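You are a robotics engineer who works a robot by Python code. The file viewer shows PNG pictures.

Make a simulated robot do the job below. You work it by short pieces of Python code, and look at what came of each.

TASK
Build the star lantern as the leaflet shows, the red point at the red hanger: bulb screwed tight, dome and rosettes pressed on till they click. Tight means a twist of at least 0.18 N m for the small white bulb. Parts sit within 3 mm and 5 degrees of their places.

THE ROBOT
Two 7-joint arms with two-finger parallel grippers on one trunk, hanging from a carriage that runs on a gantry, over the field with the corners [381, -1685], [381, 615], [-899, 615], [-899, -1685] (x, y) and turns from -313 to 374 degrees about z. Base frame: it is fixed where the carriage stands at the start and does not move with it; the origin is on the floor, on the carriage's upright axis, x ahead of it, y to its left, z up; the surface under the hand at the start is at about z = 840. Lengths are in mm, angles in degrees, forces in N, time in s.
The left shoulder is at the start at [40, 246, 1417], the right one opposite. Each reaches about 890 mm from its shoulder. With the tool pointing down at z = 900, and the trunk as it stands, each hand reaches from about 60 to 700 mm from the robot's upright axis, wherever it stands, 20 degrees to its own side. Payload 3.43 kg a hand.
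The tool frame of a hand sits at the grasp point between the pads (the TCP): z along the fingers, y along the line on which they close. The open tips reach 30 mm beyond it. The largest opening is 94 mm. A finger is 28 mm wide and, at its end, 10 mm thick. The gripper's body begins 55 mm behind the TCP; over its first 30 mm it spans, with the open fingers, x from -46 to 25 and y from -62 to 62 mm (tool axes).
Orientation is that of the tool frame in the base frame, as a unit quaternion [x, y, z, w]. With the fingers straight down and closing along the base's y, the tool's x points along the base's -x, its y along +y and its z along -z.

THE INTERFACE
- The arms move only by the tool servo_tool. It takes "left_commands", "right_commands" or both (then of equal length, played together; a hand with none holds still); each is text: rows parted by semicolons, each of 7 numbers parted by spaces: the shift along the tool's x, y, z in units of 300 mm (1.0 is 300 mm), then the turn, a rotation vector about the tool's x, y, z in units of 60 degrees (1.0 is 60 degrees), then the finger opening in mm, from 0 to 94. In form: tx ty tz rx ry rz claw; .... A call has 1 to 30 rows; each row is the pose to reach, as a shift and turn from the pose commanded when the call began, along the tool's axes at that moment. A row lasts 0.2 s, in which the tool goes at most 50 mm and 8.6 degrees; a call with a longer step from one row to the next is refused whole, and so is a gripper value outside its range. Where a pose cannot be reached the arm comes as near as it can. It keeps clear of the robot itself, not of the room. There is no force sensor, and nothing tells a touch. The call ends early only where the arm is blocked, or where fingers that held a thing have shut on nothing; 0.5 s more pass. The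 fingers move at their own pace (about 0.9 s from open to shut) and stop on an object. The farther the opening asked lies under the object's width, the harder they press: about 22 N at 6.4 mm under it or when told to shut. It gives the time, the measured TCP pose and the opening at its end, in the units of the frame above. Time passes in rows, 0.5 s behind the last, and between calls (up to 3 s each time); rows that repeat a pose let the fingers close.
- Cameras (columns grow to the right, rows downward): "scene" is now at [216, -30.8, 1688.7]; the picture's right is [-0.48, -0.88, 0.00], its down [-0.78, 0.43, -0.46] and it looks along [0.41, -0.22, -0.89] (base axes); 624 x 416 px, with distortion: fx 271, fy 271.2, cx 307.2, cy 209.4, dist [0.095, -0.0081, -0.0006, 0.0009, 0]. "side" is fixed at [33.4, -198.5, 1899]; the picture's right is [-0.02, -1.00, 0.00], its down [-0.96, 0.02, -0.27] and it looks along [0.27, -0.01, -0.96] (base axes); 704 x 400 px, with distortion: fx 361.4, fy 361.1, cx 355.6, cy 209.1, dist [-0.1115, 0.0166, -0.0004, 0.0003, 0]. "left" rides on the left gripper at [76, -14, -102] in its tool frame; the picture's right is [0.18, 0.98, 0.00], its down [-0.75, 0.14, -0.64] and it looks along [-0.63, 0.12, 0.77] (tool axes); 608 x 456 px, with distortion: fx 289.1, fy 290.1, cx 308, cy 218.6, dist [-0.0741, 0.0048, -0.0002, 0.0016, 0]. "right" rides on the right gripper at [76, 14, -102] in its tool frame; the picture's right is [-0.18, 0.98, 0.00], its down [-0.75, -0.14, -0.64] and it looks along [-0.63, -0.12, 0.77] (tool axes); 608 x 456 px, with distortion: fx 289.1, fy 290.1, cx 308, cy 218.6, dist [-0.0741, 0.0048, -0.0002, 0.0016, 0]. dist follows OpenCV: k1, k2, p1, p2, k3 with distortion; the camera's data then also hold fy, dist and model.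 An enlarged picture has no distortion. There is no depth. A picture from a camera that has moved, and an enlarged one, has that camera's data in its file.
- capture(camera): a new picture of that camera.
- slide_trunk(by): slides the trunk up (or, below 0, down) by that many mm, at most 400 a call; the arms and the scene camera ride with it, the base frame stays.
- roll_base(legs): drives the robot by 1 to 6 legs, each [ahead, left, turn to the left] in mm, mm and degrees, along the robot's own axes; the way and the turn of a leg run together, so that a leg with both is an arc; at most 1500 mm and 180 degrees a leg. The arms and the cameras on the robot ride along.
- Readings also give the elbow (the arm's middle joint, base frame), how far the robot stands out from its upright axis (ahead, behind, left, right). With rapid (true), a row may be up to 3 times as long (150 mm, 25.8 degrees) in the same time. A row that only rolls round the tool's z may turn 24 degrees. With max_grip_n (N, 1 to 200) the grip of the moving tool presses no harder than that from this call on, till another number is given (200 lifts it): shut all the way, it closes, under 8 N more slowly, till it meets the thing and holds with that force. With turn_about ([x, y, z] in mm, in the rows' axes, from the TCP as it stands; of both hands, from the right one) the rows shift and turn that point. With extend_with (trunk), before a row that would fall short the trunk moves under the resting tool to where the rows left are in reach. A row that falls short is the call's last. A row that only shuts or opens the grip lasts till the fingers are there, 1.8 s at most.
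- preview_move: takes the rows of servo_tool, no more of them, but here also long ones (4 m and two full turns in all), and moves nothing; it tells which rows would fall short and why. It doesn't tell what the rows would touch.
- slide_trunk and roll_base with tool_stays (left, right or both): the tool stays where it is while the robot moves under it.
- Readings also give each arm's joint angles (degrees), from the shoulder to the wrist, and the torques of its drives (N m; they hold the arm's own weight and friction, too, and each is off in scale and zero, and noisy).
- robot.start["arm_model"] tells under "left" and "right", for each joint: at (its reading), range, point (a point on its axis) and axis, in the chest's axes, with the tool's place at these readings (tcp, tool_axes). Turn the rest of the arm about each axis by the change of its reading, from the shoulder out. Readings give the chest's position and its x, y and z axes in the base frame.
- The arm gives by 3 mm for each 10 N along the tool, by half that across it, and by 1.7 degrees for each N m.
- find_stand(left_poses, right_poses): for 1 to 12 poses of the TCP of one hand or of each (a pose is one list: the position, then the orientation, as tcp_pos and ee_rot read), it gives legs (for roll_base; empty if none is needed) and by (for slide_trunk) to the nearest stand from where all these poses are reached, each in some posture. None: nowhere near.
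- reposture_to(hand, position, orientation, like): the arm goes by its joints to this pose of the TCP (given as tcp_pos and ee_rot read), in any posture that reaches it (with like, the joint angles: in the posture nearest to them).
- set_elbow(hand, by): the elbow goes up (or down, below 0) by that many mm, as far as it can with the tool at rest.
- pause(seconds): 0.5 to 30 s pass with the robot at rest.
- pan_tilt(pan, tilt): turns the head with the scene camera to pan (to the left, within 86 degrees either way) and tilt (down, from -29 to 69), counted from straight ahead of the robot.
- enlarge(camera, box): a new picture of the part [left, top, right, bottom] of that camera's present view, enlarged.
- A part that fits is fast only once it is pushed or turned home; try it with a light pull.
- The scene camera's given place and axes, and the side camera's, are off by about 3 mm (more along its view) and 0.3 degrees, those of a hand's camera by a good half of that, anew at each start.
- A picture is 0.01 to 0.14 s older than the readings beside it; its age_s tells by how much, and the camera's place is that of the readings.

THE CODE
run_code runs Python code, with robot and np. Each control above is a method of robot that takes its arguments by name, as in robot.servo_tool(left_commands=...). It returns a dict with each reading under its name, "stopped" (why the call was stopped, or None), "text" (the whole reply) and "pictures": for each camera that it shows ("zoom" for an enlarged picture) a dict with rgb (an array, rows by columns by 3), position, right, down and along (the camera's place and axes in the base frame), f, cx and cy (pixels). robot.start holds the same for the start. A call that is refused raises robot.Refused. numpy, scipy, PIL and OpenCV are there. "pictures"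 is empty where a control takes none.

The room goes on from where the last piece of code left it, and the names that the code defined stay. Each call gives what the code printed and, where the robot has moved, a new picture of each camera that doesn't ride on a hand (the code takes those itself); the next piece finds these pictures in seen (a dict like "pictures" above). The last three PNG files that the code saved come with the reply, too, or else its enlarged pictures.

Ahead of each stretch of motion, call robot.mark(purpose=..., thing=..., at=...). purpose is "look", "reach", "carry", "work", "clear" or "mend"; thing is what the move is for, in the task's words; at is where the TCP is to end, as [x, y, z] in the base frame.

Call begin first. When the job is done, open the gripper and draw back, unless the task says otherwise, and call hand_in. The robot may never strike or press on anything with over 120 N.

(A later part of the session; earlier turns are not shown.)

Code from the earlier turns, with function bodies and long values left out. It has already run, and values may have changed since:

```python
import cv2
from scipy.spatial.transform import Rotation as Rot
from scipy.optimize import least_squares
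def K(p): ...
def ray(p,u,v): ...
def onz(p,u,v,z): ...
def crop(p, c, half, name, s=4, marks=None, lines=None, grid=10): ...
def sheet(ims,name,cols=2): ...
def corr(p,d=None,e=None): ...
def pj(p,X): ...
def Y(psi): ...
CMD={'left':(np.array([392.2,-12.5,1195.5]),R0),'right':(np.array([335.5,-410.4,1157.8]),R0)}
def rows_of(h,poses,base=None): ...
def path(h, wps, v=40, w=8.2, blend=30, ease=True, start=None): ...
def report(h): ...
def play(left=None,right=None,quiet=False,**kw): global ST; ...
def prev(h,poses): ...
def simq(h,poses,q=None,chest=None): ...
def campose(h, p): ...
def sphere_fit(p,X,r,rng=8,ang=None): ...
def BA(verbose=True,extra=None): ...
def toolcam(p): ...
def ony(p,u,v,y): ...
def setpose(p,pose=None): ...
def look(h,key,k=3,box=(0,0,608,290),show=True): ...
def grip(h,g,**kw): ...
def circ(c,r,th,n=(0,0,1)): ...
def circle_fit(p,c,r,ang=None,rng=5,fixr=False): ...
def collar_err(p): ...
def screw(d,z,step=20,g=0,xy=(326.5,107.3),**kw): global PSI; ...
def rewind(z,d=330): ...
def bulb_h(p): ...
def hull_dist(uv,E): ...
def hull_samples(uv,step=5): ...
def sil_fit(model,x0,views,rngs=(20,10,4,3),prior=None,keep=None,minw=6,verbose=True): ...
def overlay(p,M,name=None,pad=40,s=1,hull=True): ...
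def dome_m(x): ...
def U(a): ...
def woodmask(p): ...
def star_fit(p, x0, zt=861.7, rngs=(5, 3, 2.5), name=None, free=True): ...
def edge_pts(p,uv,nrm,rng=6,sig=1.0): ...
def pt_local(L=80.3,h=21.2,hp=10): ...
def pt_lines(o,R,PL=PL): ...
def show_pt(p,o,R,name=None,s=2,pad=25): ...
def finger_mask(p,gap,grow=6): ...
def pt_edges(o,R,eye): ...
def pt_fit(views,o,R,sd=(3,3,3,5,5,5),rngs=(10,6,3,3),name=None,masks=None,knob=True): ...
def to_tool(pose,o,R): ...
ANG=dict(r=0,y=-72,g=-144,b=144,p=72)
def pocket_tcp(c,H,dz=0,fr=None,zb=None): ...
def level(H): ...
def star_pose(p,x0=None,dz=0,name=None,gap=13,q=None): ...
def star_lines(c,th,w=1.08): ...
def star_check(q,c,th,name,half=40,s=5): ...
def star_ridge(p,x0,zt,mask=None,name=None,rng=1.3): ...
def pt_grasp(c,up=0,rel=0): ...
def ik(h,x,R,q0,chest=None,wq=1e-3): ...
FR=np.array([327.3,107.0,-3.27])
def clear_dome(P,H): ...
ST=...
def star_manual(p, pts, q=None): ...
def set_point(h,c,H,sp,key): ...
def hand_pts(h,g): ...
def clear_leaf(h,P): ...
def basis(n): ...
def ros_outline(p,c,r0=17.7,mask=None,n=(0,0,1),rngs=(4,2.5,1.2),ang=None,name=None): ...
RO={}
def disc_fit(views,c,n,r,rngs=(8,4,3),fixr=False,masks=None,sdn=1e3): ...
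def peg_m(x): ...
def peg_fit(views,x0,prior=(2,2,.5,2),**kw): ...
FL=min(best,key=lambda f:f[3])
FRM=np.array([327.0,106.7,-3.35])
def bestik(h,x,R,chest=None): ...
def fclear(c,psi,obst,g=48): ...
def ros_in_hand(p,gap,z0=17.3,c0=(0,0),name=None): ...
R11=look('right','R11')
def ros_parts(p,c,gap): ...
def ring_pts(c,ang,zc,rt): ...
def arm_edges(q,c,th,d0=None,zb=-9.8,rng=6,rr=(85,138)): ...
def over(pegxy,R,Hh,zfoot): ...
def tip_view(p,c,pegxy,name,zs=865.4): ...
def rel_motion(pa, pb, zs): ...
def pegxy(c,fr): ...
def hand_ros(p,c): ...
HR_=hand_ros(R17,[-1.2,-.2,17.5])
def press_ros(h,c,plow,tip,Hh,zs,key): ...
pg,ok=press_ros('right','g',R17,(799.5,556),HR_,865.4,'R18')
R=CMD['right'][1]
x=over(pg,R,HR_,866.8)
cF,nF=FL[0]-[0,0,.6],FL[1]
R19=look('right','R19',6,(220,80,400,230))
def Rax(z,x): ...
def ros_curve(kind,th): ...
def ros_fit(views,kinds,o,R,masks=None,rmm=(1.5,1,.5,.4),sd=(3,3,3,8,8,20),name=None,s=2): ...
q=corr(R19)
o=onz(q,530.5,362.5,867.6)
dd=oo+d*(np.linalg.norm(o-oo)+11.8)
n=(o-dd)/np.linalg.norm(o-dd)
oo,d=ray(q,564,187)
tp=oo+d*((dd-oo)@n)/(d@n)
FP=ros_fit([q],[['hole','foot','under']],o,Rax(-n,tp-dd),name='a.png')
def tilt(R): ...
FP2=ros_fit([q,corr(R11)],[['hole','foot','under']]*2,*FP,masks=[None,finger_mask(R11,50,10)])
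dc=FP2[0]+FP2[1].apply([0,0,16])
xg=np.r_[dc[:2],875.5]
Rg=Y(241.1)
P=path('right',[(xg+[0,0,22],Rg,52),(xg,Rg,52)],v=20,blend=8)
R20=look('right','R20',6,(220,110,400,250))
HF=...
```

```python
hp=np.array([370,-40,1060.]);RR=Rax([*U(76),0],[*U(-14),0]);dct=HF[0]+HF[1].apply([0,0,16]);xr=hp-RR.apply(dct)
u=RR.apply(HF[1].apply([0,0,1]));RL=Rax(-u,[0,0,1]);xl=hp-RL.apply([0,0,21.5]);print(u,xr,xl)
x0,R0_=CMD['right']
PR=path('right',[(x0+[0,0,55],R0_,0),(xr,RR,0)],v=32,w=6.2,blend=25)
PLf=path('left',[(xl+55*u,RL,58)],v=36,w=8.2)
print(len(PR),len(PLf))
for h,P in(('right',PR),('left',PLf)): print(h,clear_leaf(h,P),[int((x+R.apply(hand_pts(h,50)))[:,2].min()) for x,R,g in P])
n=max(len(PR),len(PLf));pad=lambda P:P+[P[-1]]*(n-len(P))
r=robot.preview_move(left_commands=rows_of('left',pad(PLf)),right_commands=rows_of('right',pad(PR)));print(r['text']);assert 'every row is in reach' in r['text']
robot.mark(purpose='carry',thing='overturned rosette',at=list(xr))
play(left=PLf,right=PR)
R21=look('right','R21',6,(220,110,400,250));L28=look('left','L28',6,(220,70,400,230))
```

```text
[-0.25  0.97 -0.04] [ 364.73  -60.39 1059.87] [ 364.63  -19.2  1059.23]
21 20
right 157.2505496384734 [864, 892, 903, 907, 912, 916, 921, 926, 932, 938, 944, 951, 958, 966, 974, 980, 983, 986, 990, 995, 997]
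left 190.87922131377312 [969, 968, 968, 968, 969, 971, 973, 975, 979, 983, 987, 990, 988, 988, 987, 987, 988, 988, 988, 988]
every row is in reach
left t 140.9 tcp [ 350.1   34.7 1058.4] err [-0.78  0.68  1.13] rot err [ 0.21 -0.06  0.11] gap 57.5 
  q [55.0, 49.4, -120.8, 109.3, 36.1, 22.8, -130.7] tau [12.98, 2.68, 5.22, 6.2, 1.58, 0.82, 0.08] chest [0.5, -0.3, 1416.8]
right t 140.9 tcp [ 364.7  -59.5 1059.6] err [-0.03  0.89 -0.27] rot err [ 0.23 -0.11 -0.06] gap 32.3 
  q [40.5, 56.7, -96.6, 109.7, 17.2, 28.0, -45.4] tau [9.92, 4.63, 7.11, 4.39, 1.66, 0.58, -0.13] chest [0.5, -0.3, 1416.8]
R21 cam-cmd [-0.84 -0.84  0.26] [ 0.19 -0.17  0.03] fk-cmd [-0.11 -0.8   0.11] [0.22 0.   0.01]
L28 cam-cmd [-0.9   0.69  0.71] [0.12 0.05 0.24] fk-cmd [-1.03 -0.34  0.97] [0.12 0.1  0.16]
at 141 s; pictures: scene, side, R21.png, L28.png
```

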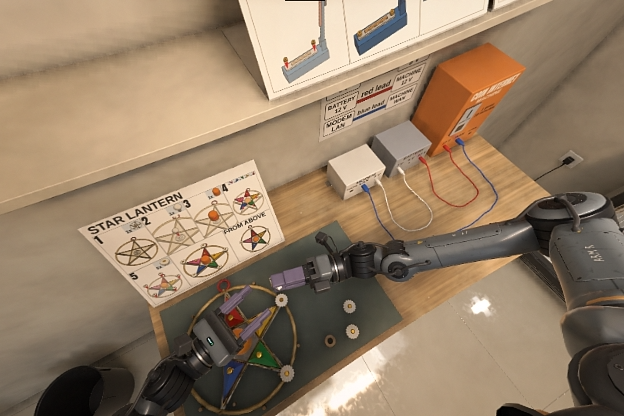

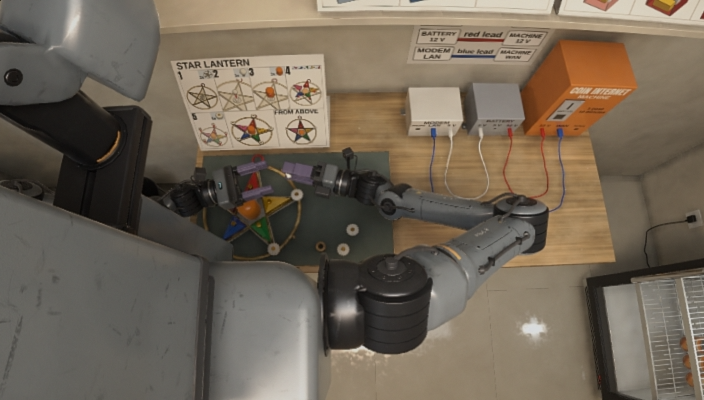

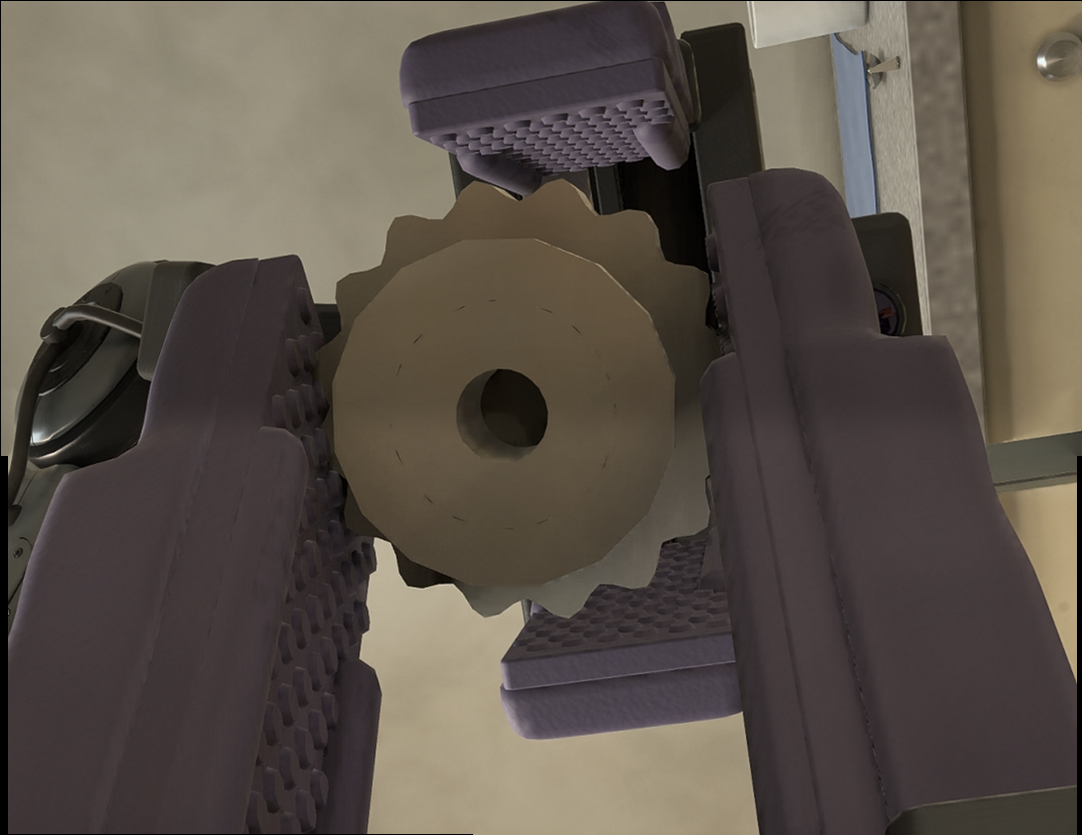

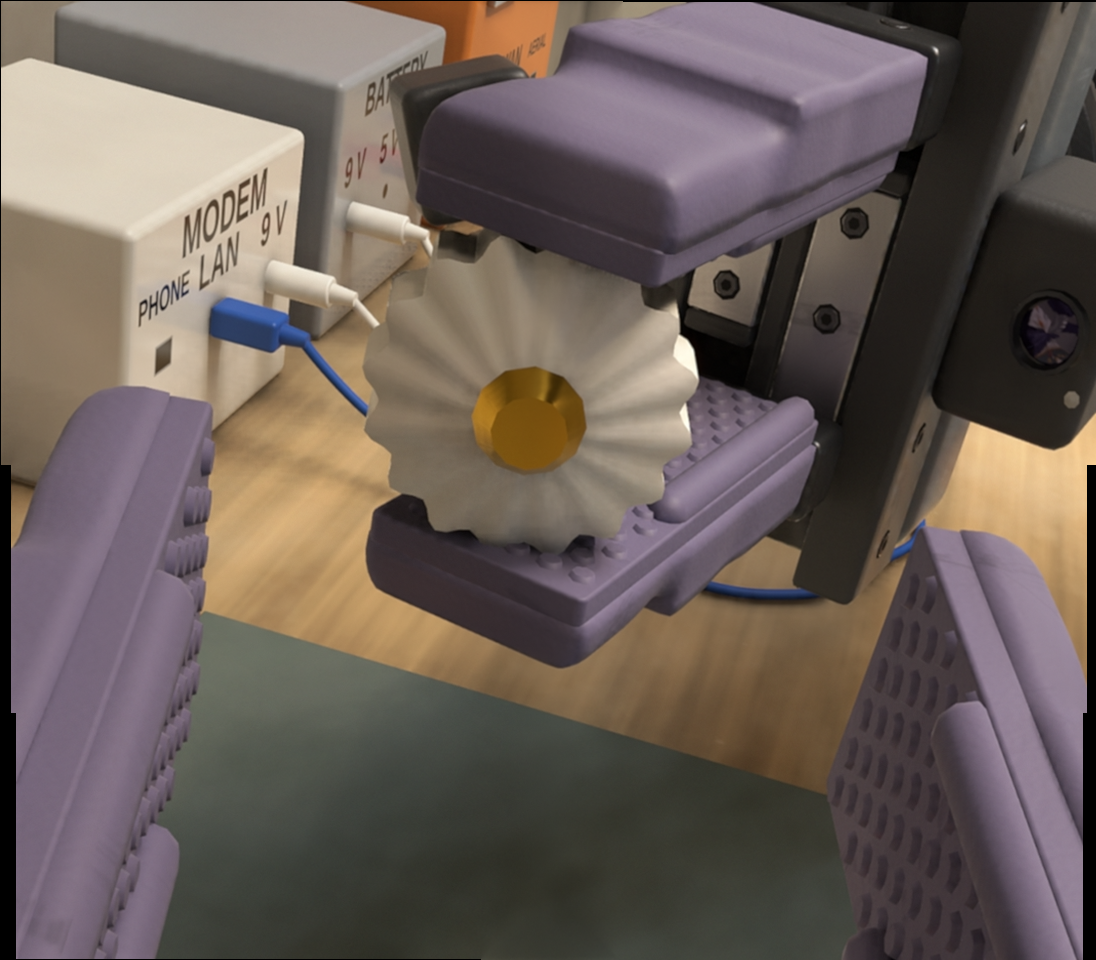

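```python
HF=ros_fit([toolcam(R21)],[['hole','foot','under']],*HF,masks=[finger_mask(R21,33,4)]);print(HF[0],HF[1].apply([0,0,1]))
Wr=(CMD['right'][0]+CMD['right'][1].apply(HF[0]),CMD['right'][1]*HF[1])
def other_mask(p,h,gap,grow=5):
    q=corr(p);x,R=CMD[h];m=np.zeros(p['rgb'].shape[:2],np.uint8);e=R.inv().apply(q['position']-x);sg=np.sign(e[1])
    B=np.array([[a,sg*(gap/2+y),z] for a in(-14,14) for y in(0,11) for z in(30,-20)]);cv2.fillConvexPoly(m,cv2.convexHull(pj(q,x+R.apply(B)).astype(np.int32)),1)
    return cv2.dilate(m,np.ones((2*grow+1,)*2,np.uint8))
g0=to_tool(CMD['left'],*Wr);tc=toolcam(L28);print(g0[0],g0[1].apply([0,0,1]),pj(tc,g0[0]+g0[1].apply([0,0,27.2])))
b=g0[0]+g0[1].apply([0,0,27.2]);sh=onz(tc,529,434,b[2])-b;print(sh)
HL=ros_fit([tc],[['top','btn','btntop']],g0[0]+sh,g0[1],masks=[other_mask(L28,'right',33,10)],name='a.png');print(HL[0],HL[1].apply([0,0,1]),HL[0]+HL[1].apply([0,0,16]))
```

```text
ros_fit d [ 0.19  0.04 -0.12 -0.1   0.03  0.16] sd [0.15 0.05 0.25 0.31 0.3  0.25] n 326 med mm 0.048
[ 8.   -0.66  6.88] [-0.48  0.04  0.88]
[-0.05 -0.11 92.7 ] [-0.  0. -1.] [[544.52 421.13]]
[-1.69 -1.33  0.  ]
ros_fit d [ 0.35  0.01 -1.26  0.59  0.14 -0.25] sd [0.24 0.13 0.33 0.33 0.31 0.19] n 372 med mm 0.035
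[-1.39 -1.43 91.44] [ 0.01 -0.01 -1.  ] [-1.28 -1.52 75.44]
at 141 s; pictures: a.png
```

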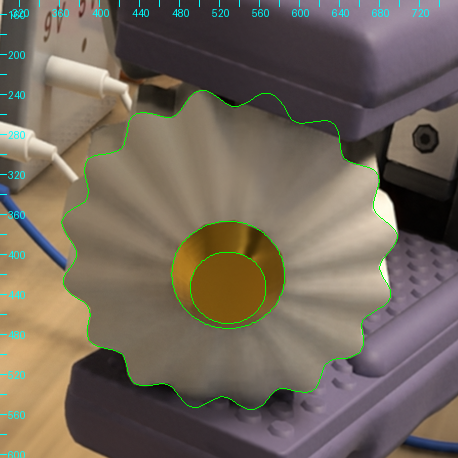

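```python
x0,R=CMD['left'];d=HL[0]+HL[1].apply([0,0,16])-[0,0,24]
P=[(x0+R.apply([d[0],d[1],d[2]*t]),R,50) for t in(.3,.65,.9,1)]
r=prev('left',P);assert 'every row is in reach' in r['text']
robot.mark(purpose='reach',thing='overturned rosette',at=list(P[-1][0]))
play(left=P);report('right')
L29=look('left','L29',6,(220,100,400,250));tc=toolcam(L29)
HL2=ros_fit([tc],[['top','btn','btntop']],HL[0]-d,HL[1],masks=[other_mask(L29,'right',33,14)|finger_mask(L29,50)],rmm=(2,1.5,1,.5,.4),name='a.png');print(HL2[0],HL2[1].apply([0,0,1]),HL2[0]+HL2[1].apply([0,0,16]))
```

```text
every row is in reach
left t 142.1 tcp [ 365.5  -16.8 1059.2] err [ 0.28 -1.39  1.37] rot err [ 0.14 -0.01  0.17] gap 50.6 
  q [54.9, 41.8, -118.8, 106.1, 35.9, 17.6, -129.3] tau [13.65, 1.35, 6.07, 6.2, 1.58, 0.69, 0.04] chest [0.5, -0.3, 1417.0]
right t 142.1 tcp [ 364.5  -59.4 1059.9] err [-0.23  0.99  0.03] rot err [ 0.16 -0.02  0.03] gap 32.3 
  q [40.6, 56.8, -96.6, 109.8, 17.1, 27.9, -45.5] tau [9.64, 4.28, 6.93, 4.11, 1.73, 0.63, -0.08] chest [0.5, -0.3, 1417.0]
L29 cam-cmd [ 0.29 -0.17  1.03] [ 0.2  -0.08  0.27] fk-cmd [-0.26 -0.53  0.96] [0.11 0.09 0.17]
ros_fit d [ 0.77  0.5  -0.88 -0.15 -0.13 -0.11] sd [0.24 0.12 0.26 0.28 0.27 0.21] n 344 med mm 0.037
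[ 0.66  0.59 39.12] [ 0.01 -0.   -1.  ] [ 0.74  0.55 23.12]
at 142 s; pictures: scene, side, L29.png, a.png
```

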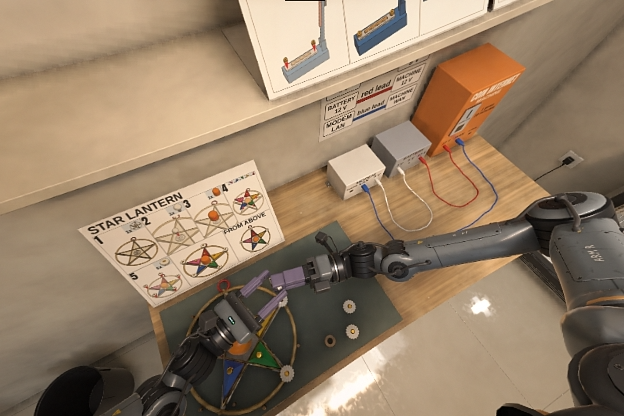

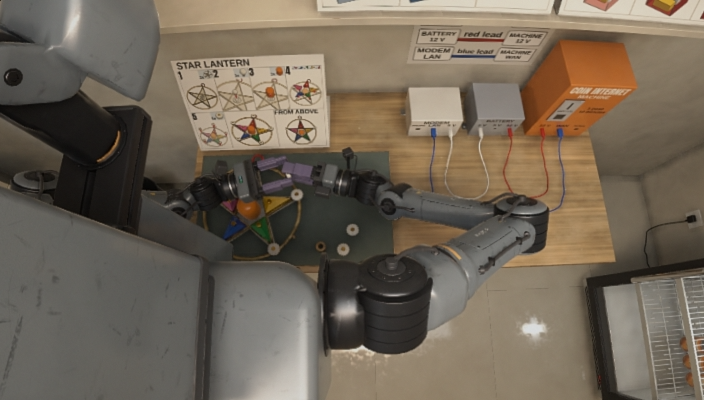

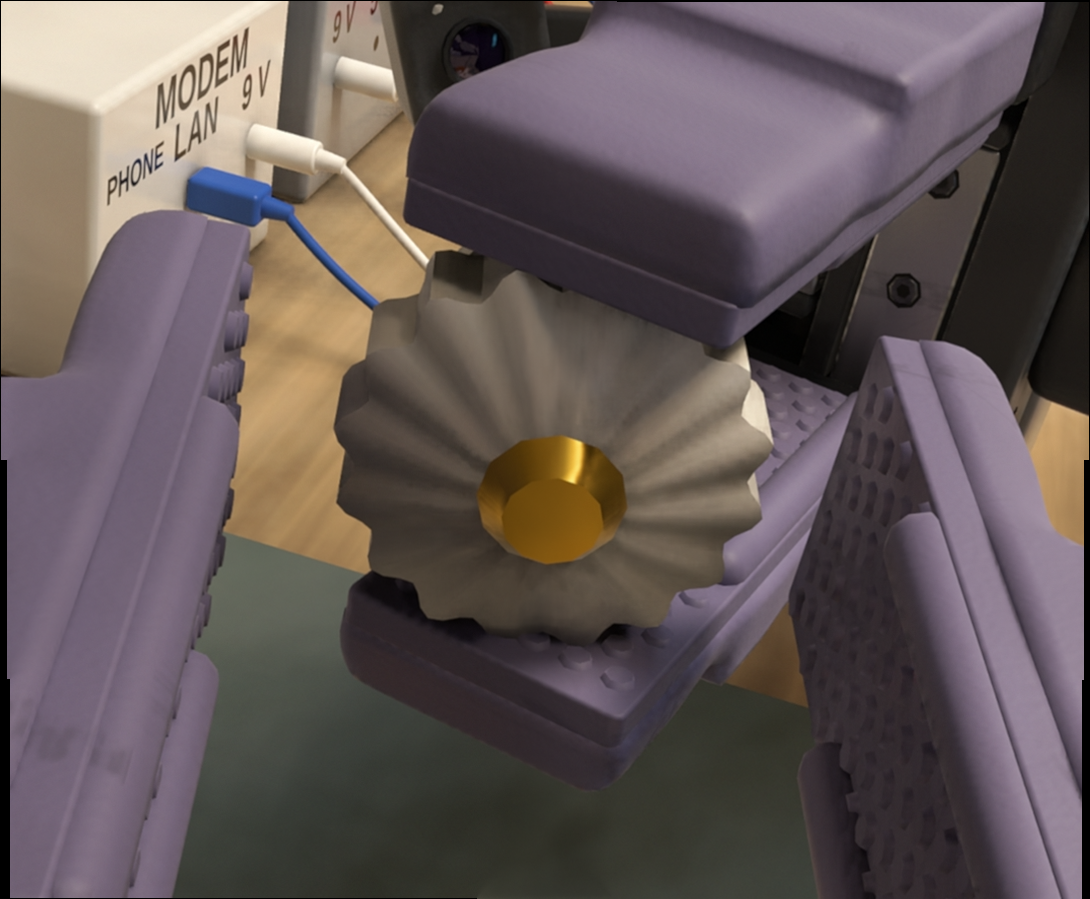

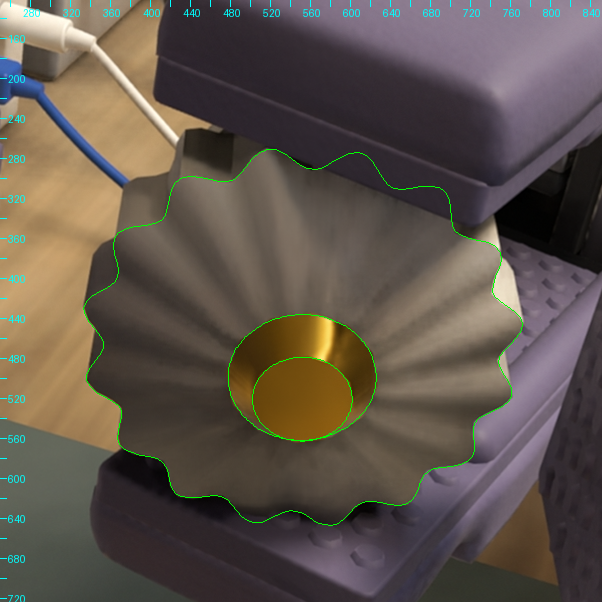

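```python
x0,R=CMD['left'];x1=x0+R.apply([.6,.7,0])
play(left=[(x1,R,44),(x1,R,0)])
g=ST['left_finger_gap'];print(g,ST['right_finger_gap'])
assert 31<g<34.5
robot.mark(purpose='clear',thing='overturned rosette',at=list(CMD['right'][0]))
grip('right',56)
L30=look('left','L30',6,(220,100,400,250));tc=toolcam(L30);print(ST['left_finger_gap'])
HL3=ros_fit([tc],[['top','btn','btntop']],HL2[0]-[.6,.7,0],HL2[1],masks=[other_mask(L30,'right',56,14)|finger_mask(L30,31)],rmm=(2,1.5,1,.5,.4),name='a.png');print(HL3[0],HL3[1].apply([0,0,1])*57.3,HL3[0]+HL3[1].apply([0,0,16]))
```

```text
left t 143.3 tcp [ 363.   -17.5 1058.6] err [-1.54 -1.93  0.17] rot err [ 0.14 -0.01  0.17] gap 32.8 
  q [54.9, 41.8, -118.8, 106.2, 35.9, 17.5, -129.5] tau [13.39, 0.97, 5.78, 5.65, 1.58, 0.82, 0.18] chest [0.5, -0.3, 1417.0]
32.8 32.3
right t 144.1 tcp [ 364.6  -59.4 1059.9] err [-0.13  0.99  0.03] rot err [ 0.16 -0.02  0.03] gap 55.5 
  q [40.6, 56.8, -96.6, 109.8, 17.1, 27.9, -45.5] tau [9.37, 4.3, 6.84, 4.06, 1.73, 0.6, -0.11] chest [0.5, -0.3, 1417.0]
L30 cam-cmd [0.04 0.22 0.57] [ 0.17 -0.    0.15] fk-cmd [ 0.12 -0.68  0.71] [ 0.15 -0.05  0.2 ]
32.8
ros_fit d [ 0.41  0.01 -0.16 -0.09  0.08  0.04] sd [0.29 0.14 0.32 0.3  0.34 0.2 ] n 310 med mm 0.030
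[ 0.47 -0.1  38.96] [  0.19  -0.19 -57.3 ] [ 0.52 -0.16 22.96]
at 144 s; pictures: scene, side, L30.png, a.png
```

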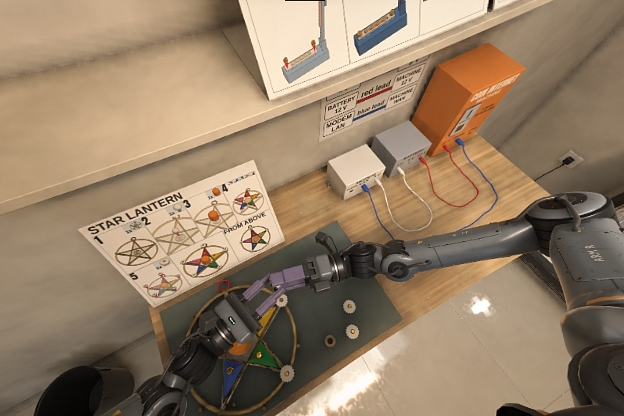

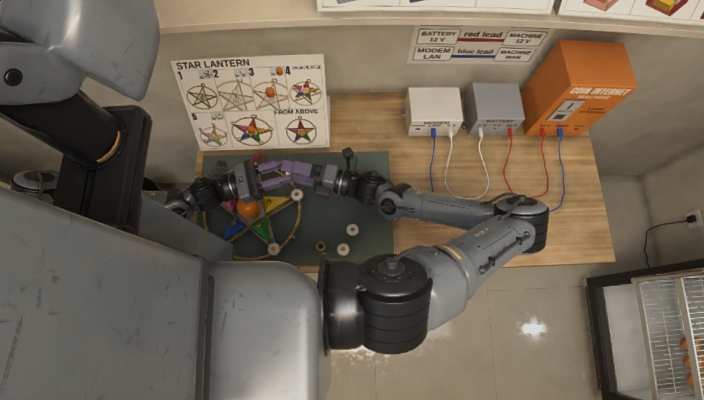

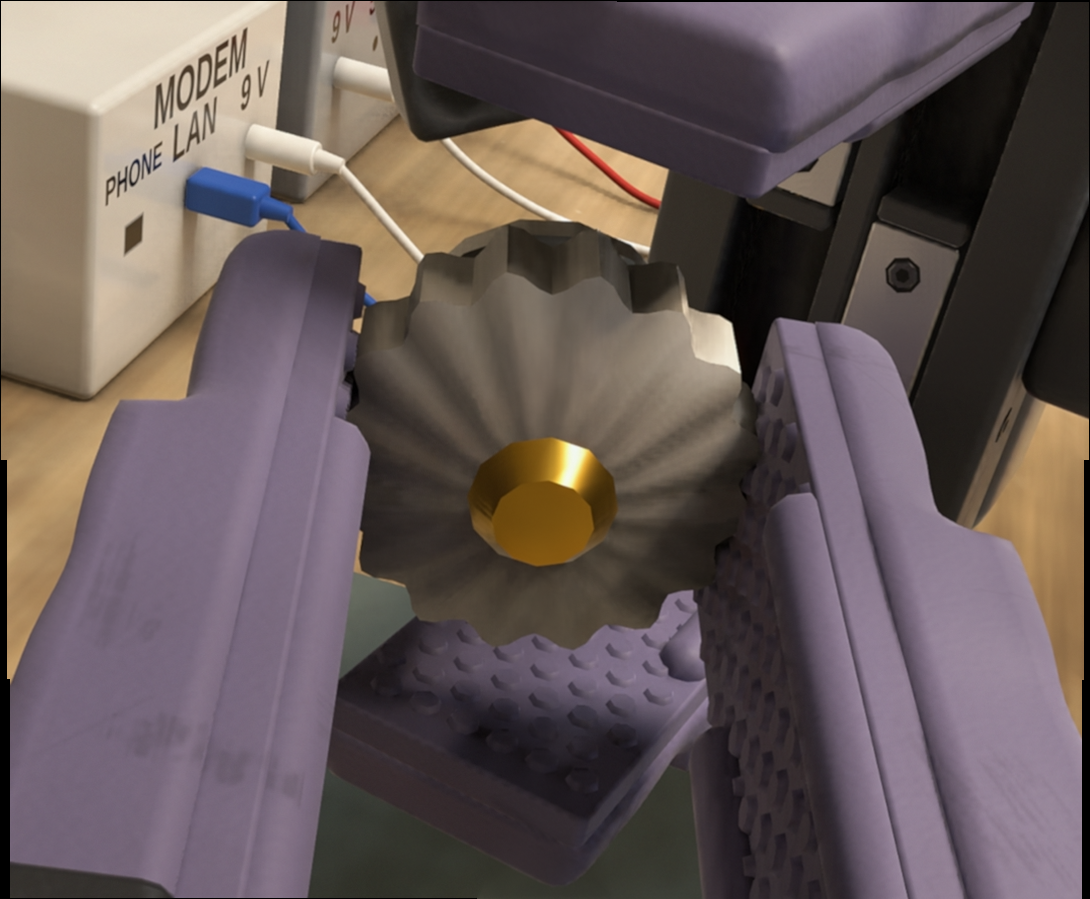

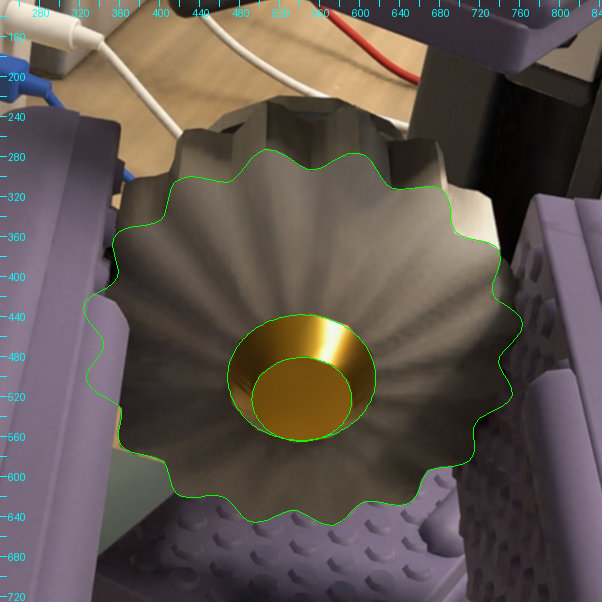

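```python
HLh=np.array([.5,-.15,39.0]);FRL=np.array([327.2,106.9,-3.3])
x0,R0_=CMD['left'];u=-R0_.apply([0,0,1]);R=Y(FRM[2]+ANG['p']);pg=pegxy('p',FRL);xp=over(pg,R,HLh,881.5)
PLf=path('left',[(x0+40*u,R0_,0),(xp+[0,0,45],R,0),(xp,R,0)],v=28,w=8,blend=14)
xr0,Rr0=CMD['right']
PR=path('right',[(xr0-40*u,Rr0,60),([340,-380,1120],Y(166),94)],v=28,w=7,blend=14)
print(len(PLf),len(PR))
def clear_star(h,P):
    m=1e9
    for x,R,g in P:
        W=x+R.apply(np.r_[hand_pts(h,max(g,33)),circ([0,0,39],18,np.arange(0,360,45))]);m=min(m,np.maximum(np.linalg.norm(W[:,:2]-FR[:2],axis=1)-75,W[:,2]-932).min())
    return m
print(clear_star('left',PLf[:-3]),clear_leaf('left',PLf))
n=max(len(PR),len(PLf));pad=lambda P:P+[P[-1]]*(n-len(P))
r=robot.preview_move(left_commands=rows_of('left',pad(PLf)),right_commands=rows_of('right',pad(PR)));print(r['text']);assert 'every row is in reach' in r['text'] and clear_star('left',PLf[:-3])>15
robot.mark(purpose='carry',thing='rosette',at=list(xp))
play(left=PLf,right=PR)
L31=look('left','L31',4,(110,0,510,250));HLh=hand_ros(L31,[.5,-.15,18.8]);tip_view(L31,'p',pg,'a.png',864.8)
```

```text
17 16
14.57092351116819 130.28177110157722
every row is in reach
Traceback (most recent call last):
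  File "code85", line 15, in <module>
    r=robot.preview_move(left_commands=rows_of('left',pad(PLf)),right_commands=rows_of('right',pad(PR)));print(r['text']);assert 'every row is in reach' in r['text'] and clear_star('left',PLf[:-3])>15
                                                                                                                                 ^^^^^^^^^^^^^^^^^^^^^^^^^^^^^^^^^^^^^^^^^^^^^^^^^^^^^^^^^^^^^^^^^^^^^^^
AssertionError
at 144 s; pictures: scene, side
```

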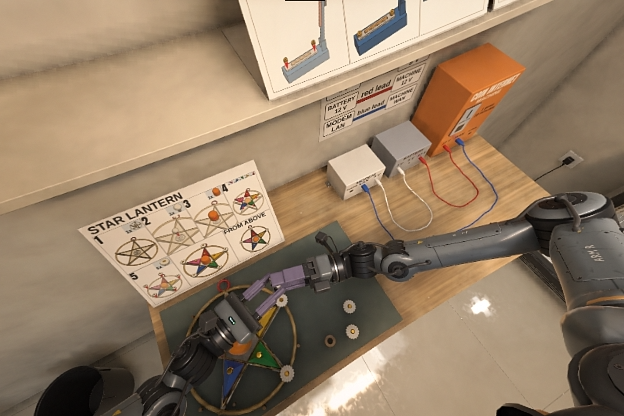

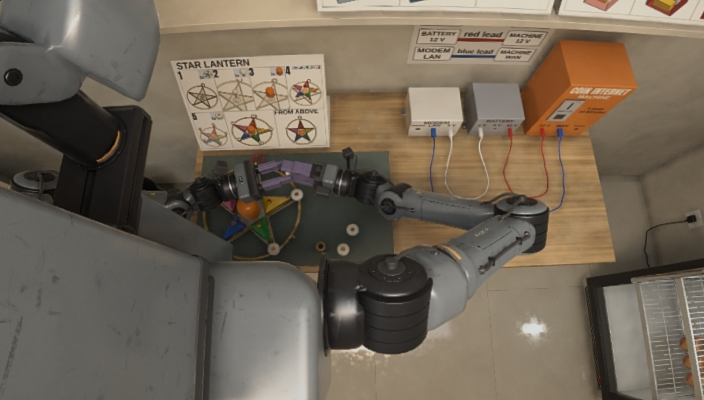

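```python
robot.mark(purpose='carry',thing='rosette',at=list(xp))
play(left=PLf,right=PR)
L31=look('left','L31',4,(110,0,510,250));HLh=hand_ros(L31,[.5,-.15,18.8]);tip_view(L31,'p',pg,'a.png',864.8)
```

```text
left t 148.0 tcp [379.5 245.5 921.3] err [-1.14  1.12  0.8 ] rot err [-0.16  0.03 -0.25] gap 32.8 
  q [82.9, 41.9, -126.9, 105.8, -50.6, -15.4, -141.5] tau [17.49, 0.06, 6.1, 2.59, 0.02, 0.1, 0.09] chest [-0.5, 0.6, 1418.7]
right t 148.0 tcp [ 339.3 -380.3 1119.5] err [-0.7 -0.3 -0.5] rot err [0.03 0.23 0.11] gap 93.8 
  q [96.8, 79.1, -104.2, 127.5, -83.4, -3.4, -28.0] tau [8.78, -2.89, 8.57, -1.3, 0.26, -0.12, -0.05] chest [-0.5, 0.6, 1418.7]
L31 cam-cmd [-1.7   0.62  0.73] [-0.09  0.2  -0.11] fk-cmd [-2.12  0.8  -0.52] [-0.06  0.17 -0.24]
(array([ 0.67, -0.18, 39.  ]), 13.05, np.float64(0.06142496104326778))
(array([ 0.63, -0.2 , 14.8 ]), np.float64(5.881312180815681), np.float64(0.04218752164878126))
(array([ 0.63, -0.2 , 11.8 ]), np.float64(3.9247332642419863), np.float64(0.02765311495685907))
foot - button [-0.16  0.02]
expected tip px [838.7  536.37]
at 148 s; pictures: scene, side, L31.png, a.png
```

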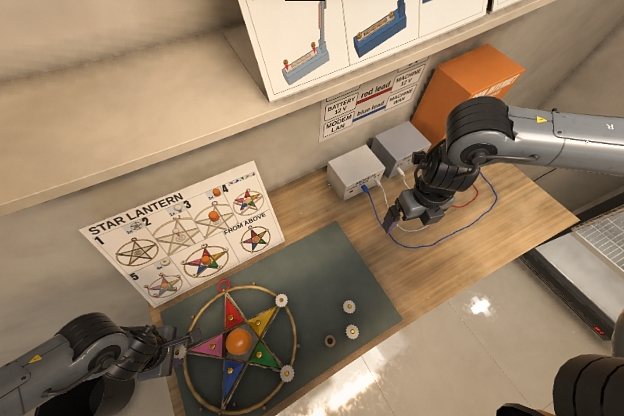

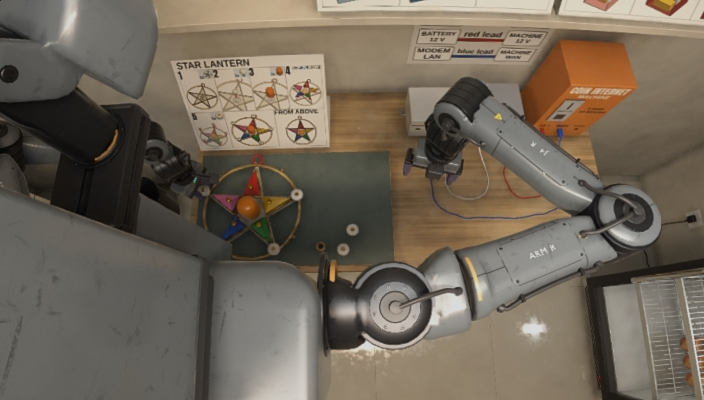

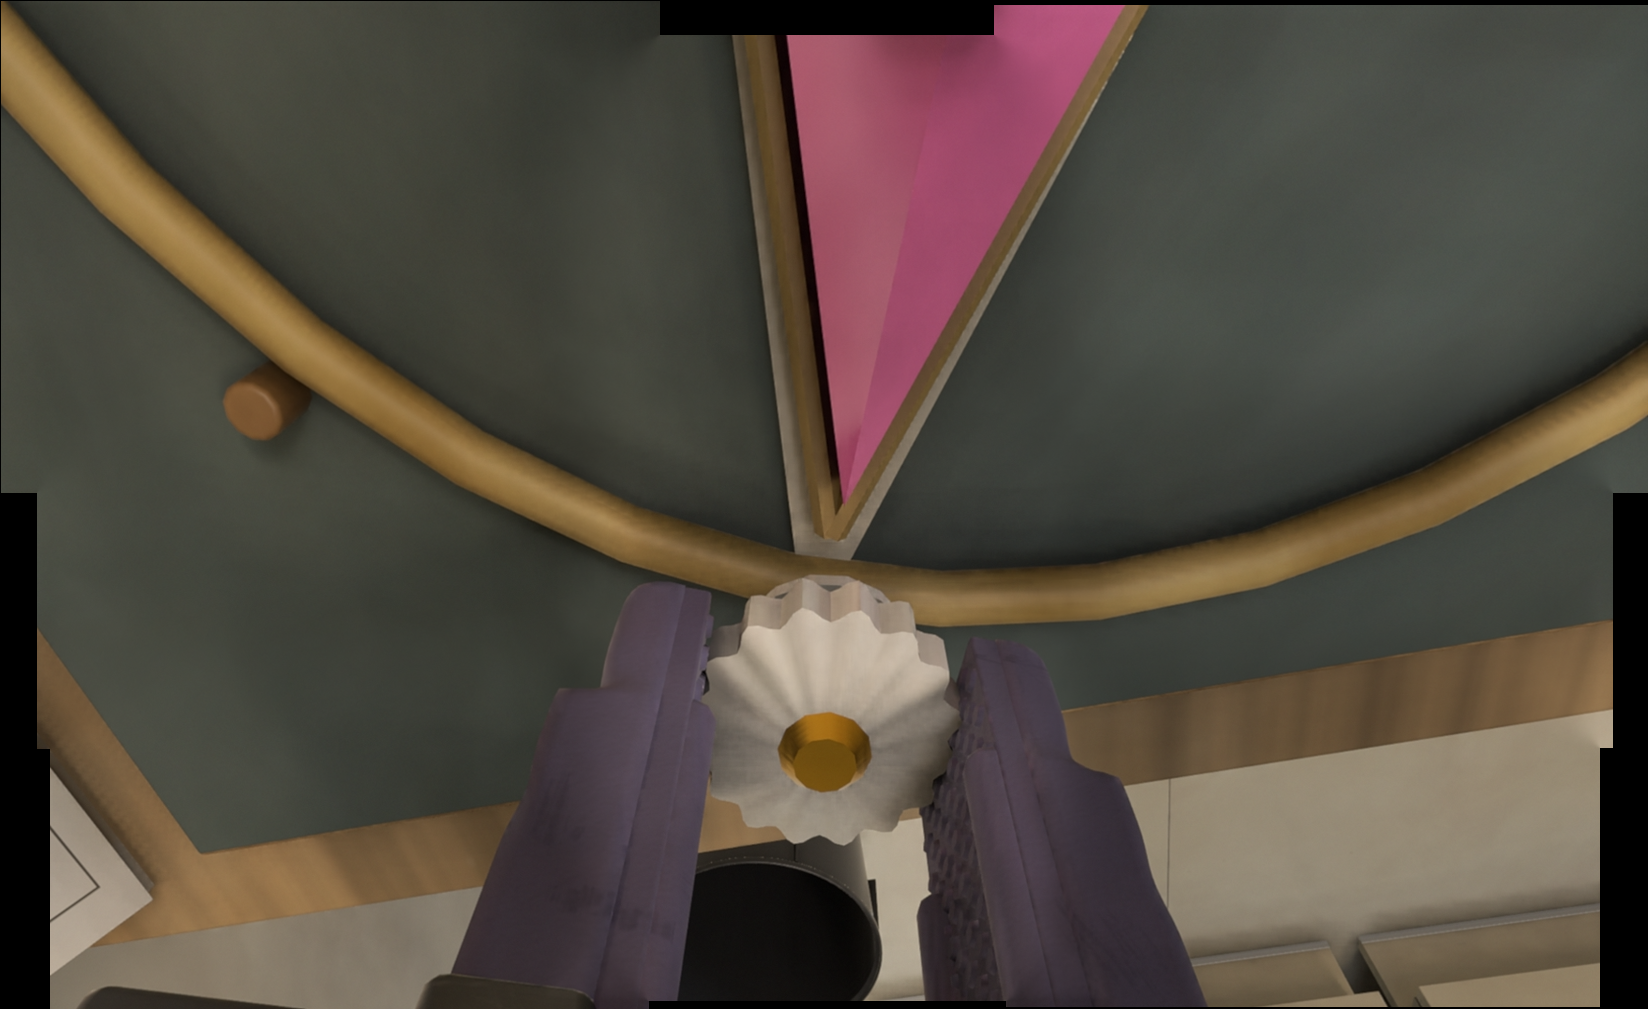

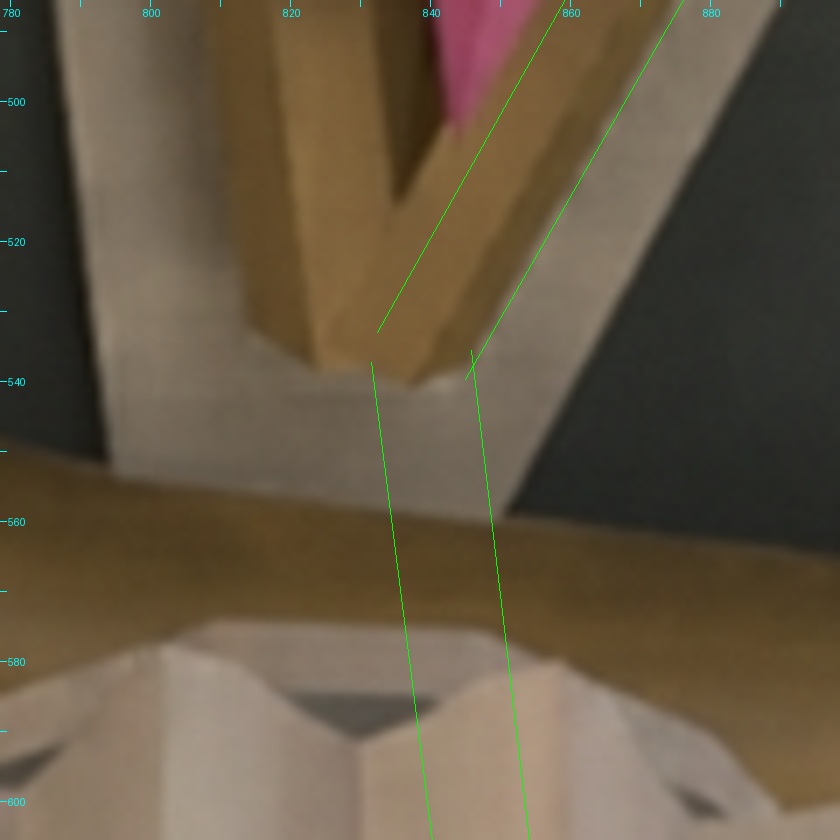

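```python
pg,ok=press_ros('left','p',L31,(831,538.3),HLh,864.6,'L32');print(ok)
```

```text
peg [381.8  244.01] shift [1.18 0.22]
left t 149.4 tcp [380.1 244.4 906.2] err [-1.72 -0.2   7.6 ] rot err [-0.26  0.38  0.  ] gap 32.5 
  q [80.9, 40.9, -127.0, 103.2, -48.9, -15.2, -142.8] tau [13.27, 0.19, 3.29, -1.66, 0.56, -0.98, 0.09] chest [-0.5, 0.9, 1419.1]
L32a cam-cmd [-0.17  1.42  8.01] [-0.24  0.34 -0.23] fk-cmd [-2.1   0.16  6.3 ] [-0.33  0.4  -0.17]
went down by (array([13.68, -0.09, -1.03]), 6295)
left t 150.0 tcp [380.9 244.7 906.8] err [-0.92  0.1  -2.  ] rot err [-0.1   0.35 -0.25] gap 32.4 
  q [81.3, 41.0, -126.9, 103.5, -49.4, -15.4, -142.5] tau [19.53, 0.42, 6.95, 1.18, -0.1, -0.3, 0.15] chest [-0.7, 0.4, 1418.4]
L32b cam-cmd [-1.11 -0.15 -2.04] [-0.06  0.26 -0.17] fk-cmd [-0.6   0.58 -1.46] [-0.03  0.15 -0.11]
slip in the pull (array([-0.4 ,  0.04,  0.16]), 6295)
True
at 150 s; pictures: scene, side, L32a.png, L32b.png
```

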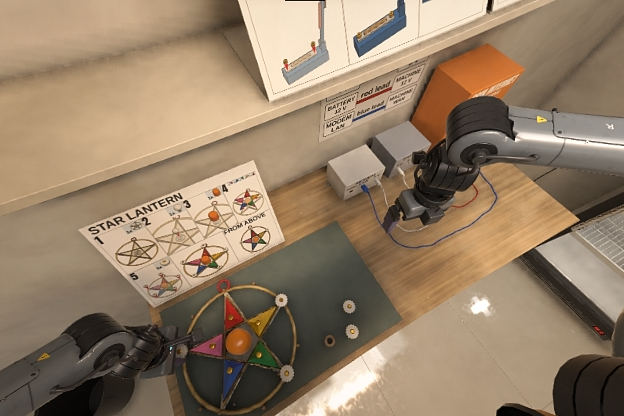

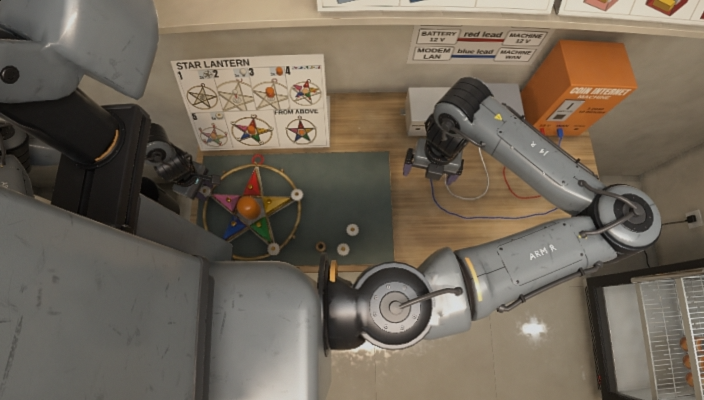

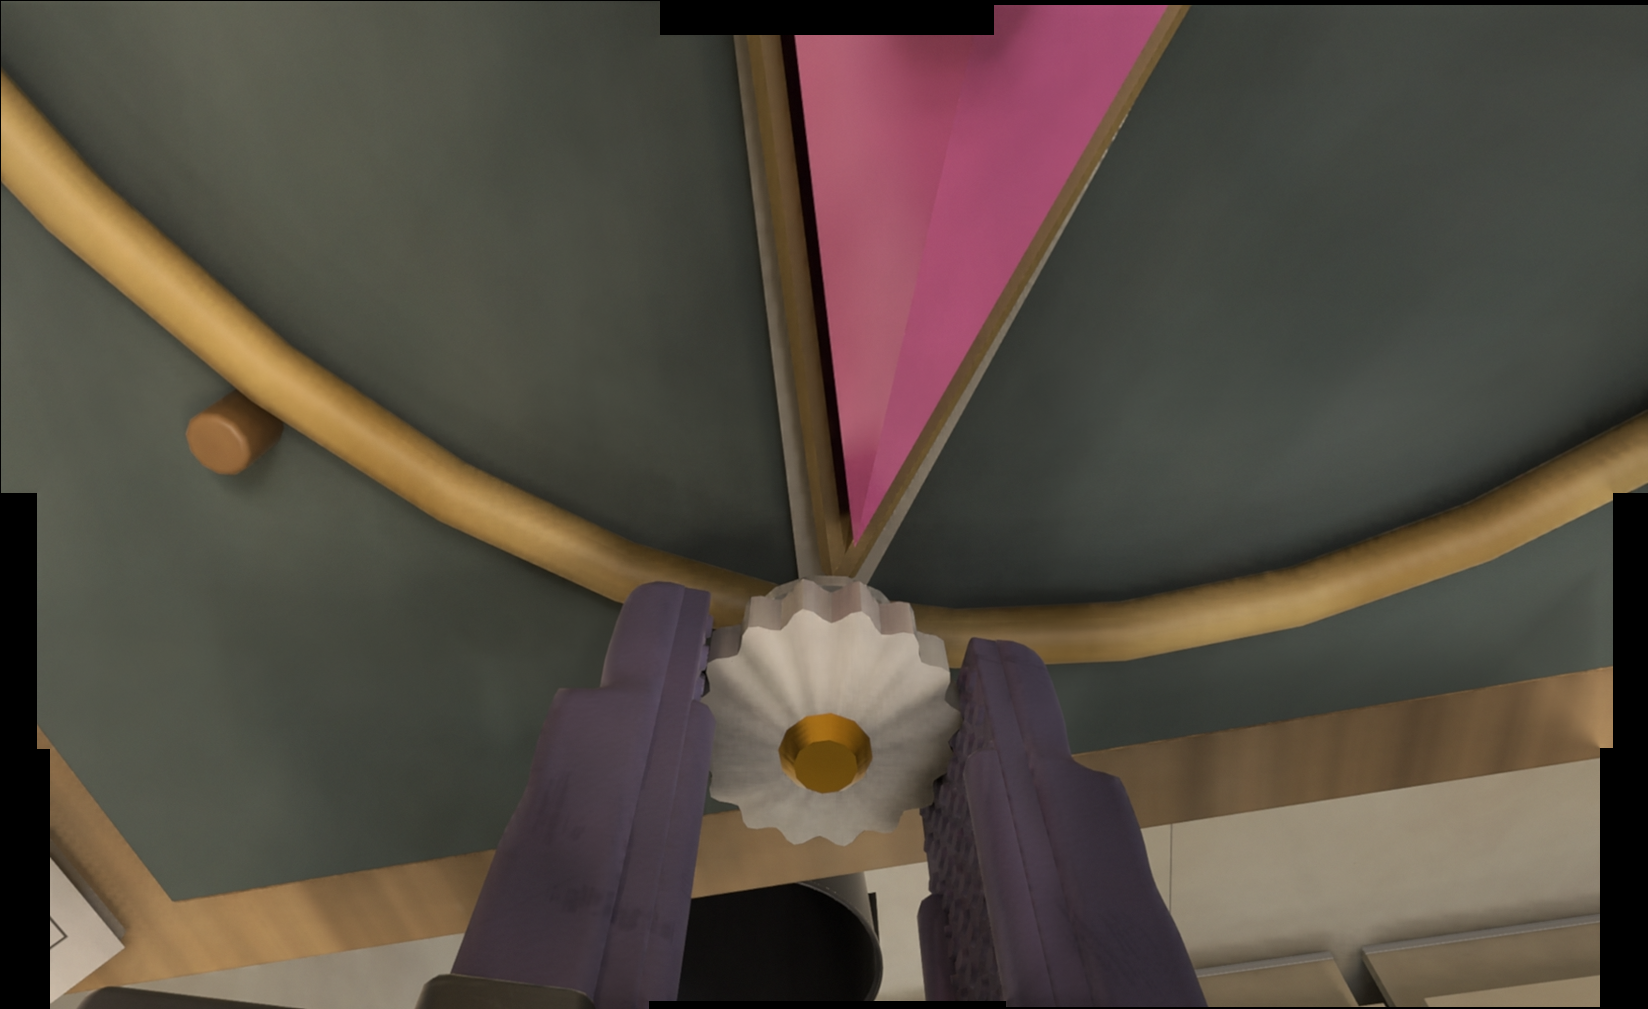

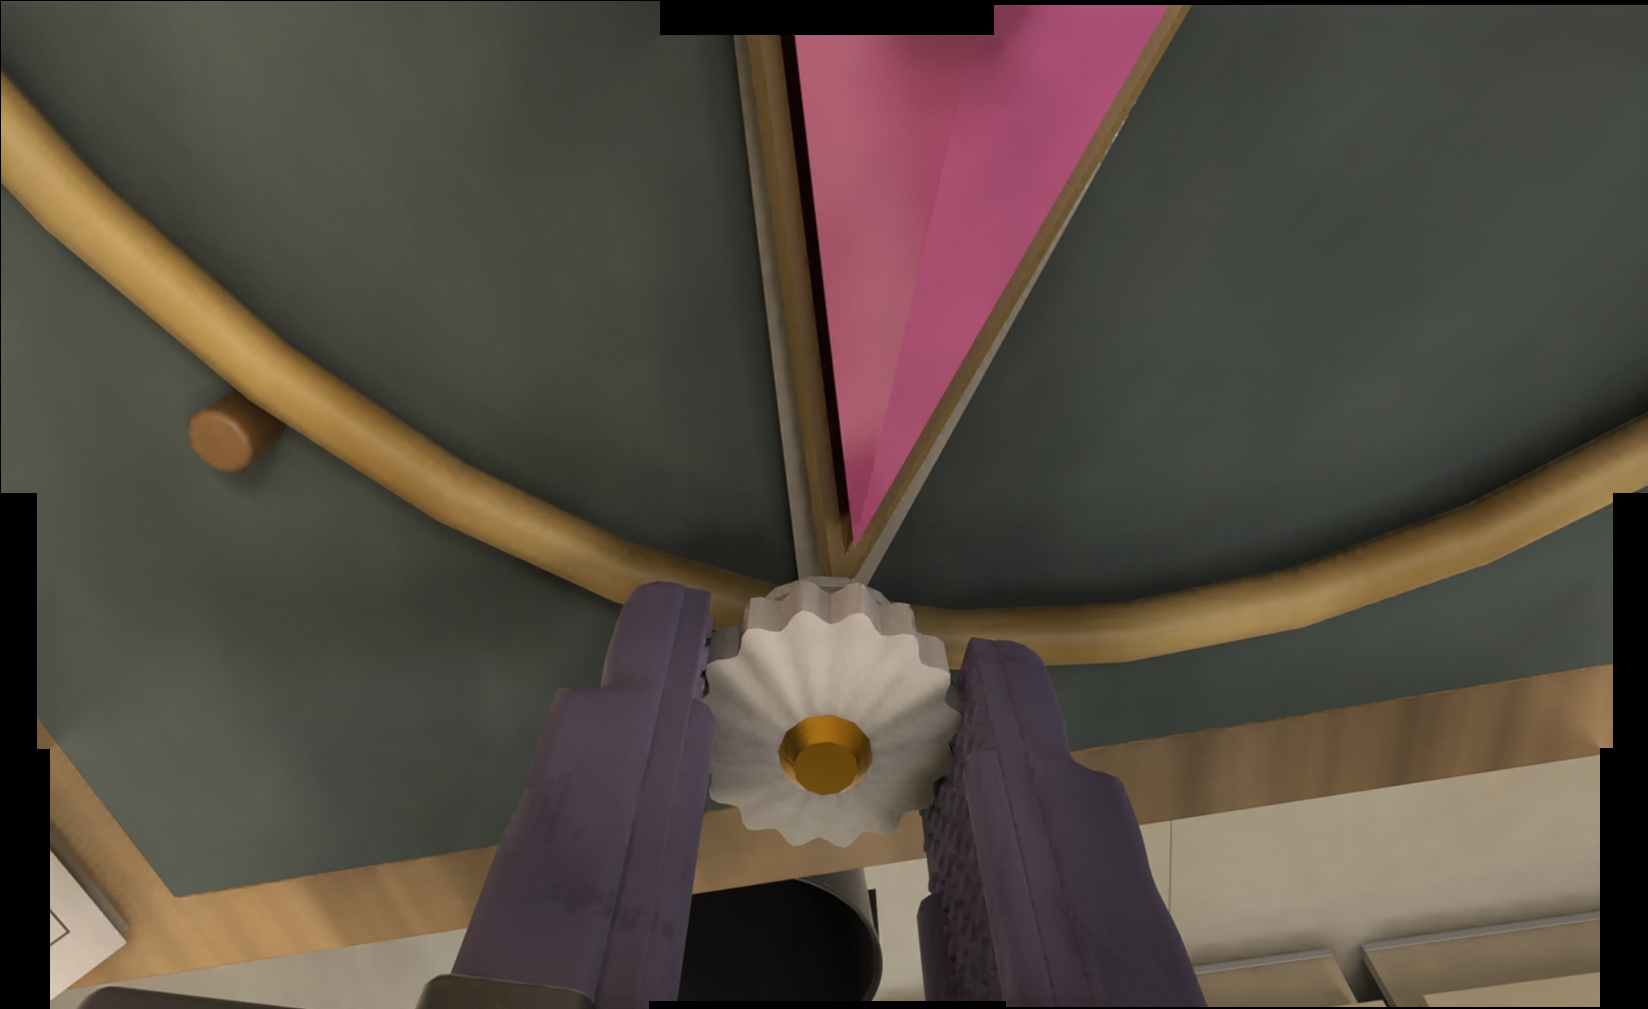

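```python
R=CMD['left'][1];x=over(pg,R,HLh,867.0)
x3=np.r_[RO['ro3'][0][:2],889.4];R3_=Y(123.9);x1=np.r_[RO['ro1'][0][:2],889.4];R1_=Y(236.3)
r=prev('left',[(x+[0,0,75],R,50),(x3+[0,0,60],R3_,50),(x3,R3_,50)])
r=prev('left',[(x+[0,0,75],R,50),(x1+[0,0,60],R1_,50),(x1,R1_,50)])
pz=lambda x,R:[round(float(v),4) for v in[*x,*R.as_quat()]]
print(robot.find_stand(left_poses=[pz(x3,R3_),pz(x1,R1_),pz(np.r_[pegxy('r',FRL),897],Y(357)),pz(np.r_[pegxy('b',FRL),897],Y(141))])['text'])
```

```text
every row is in reach
left hand would fall short: row 3 (row 3: the arm would meet the robot's body; short by 37.0 mm and 0.0 degrees; the last pose is in reach with the trunk moved by -50.0 mm; with extend_with the robot looks for a place from which the rows are in reach)
legs: [[0.0, -75.0, 0.0]]
by: 0.0
at 150 s; pictures: scene, side
```

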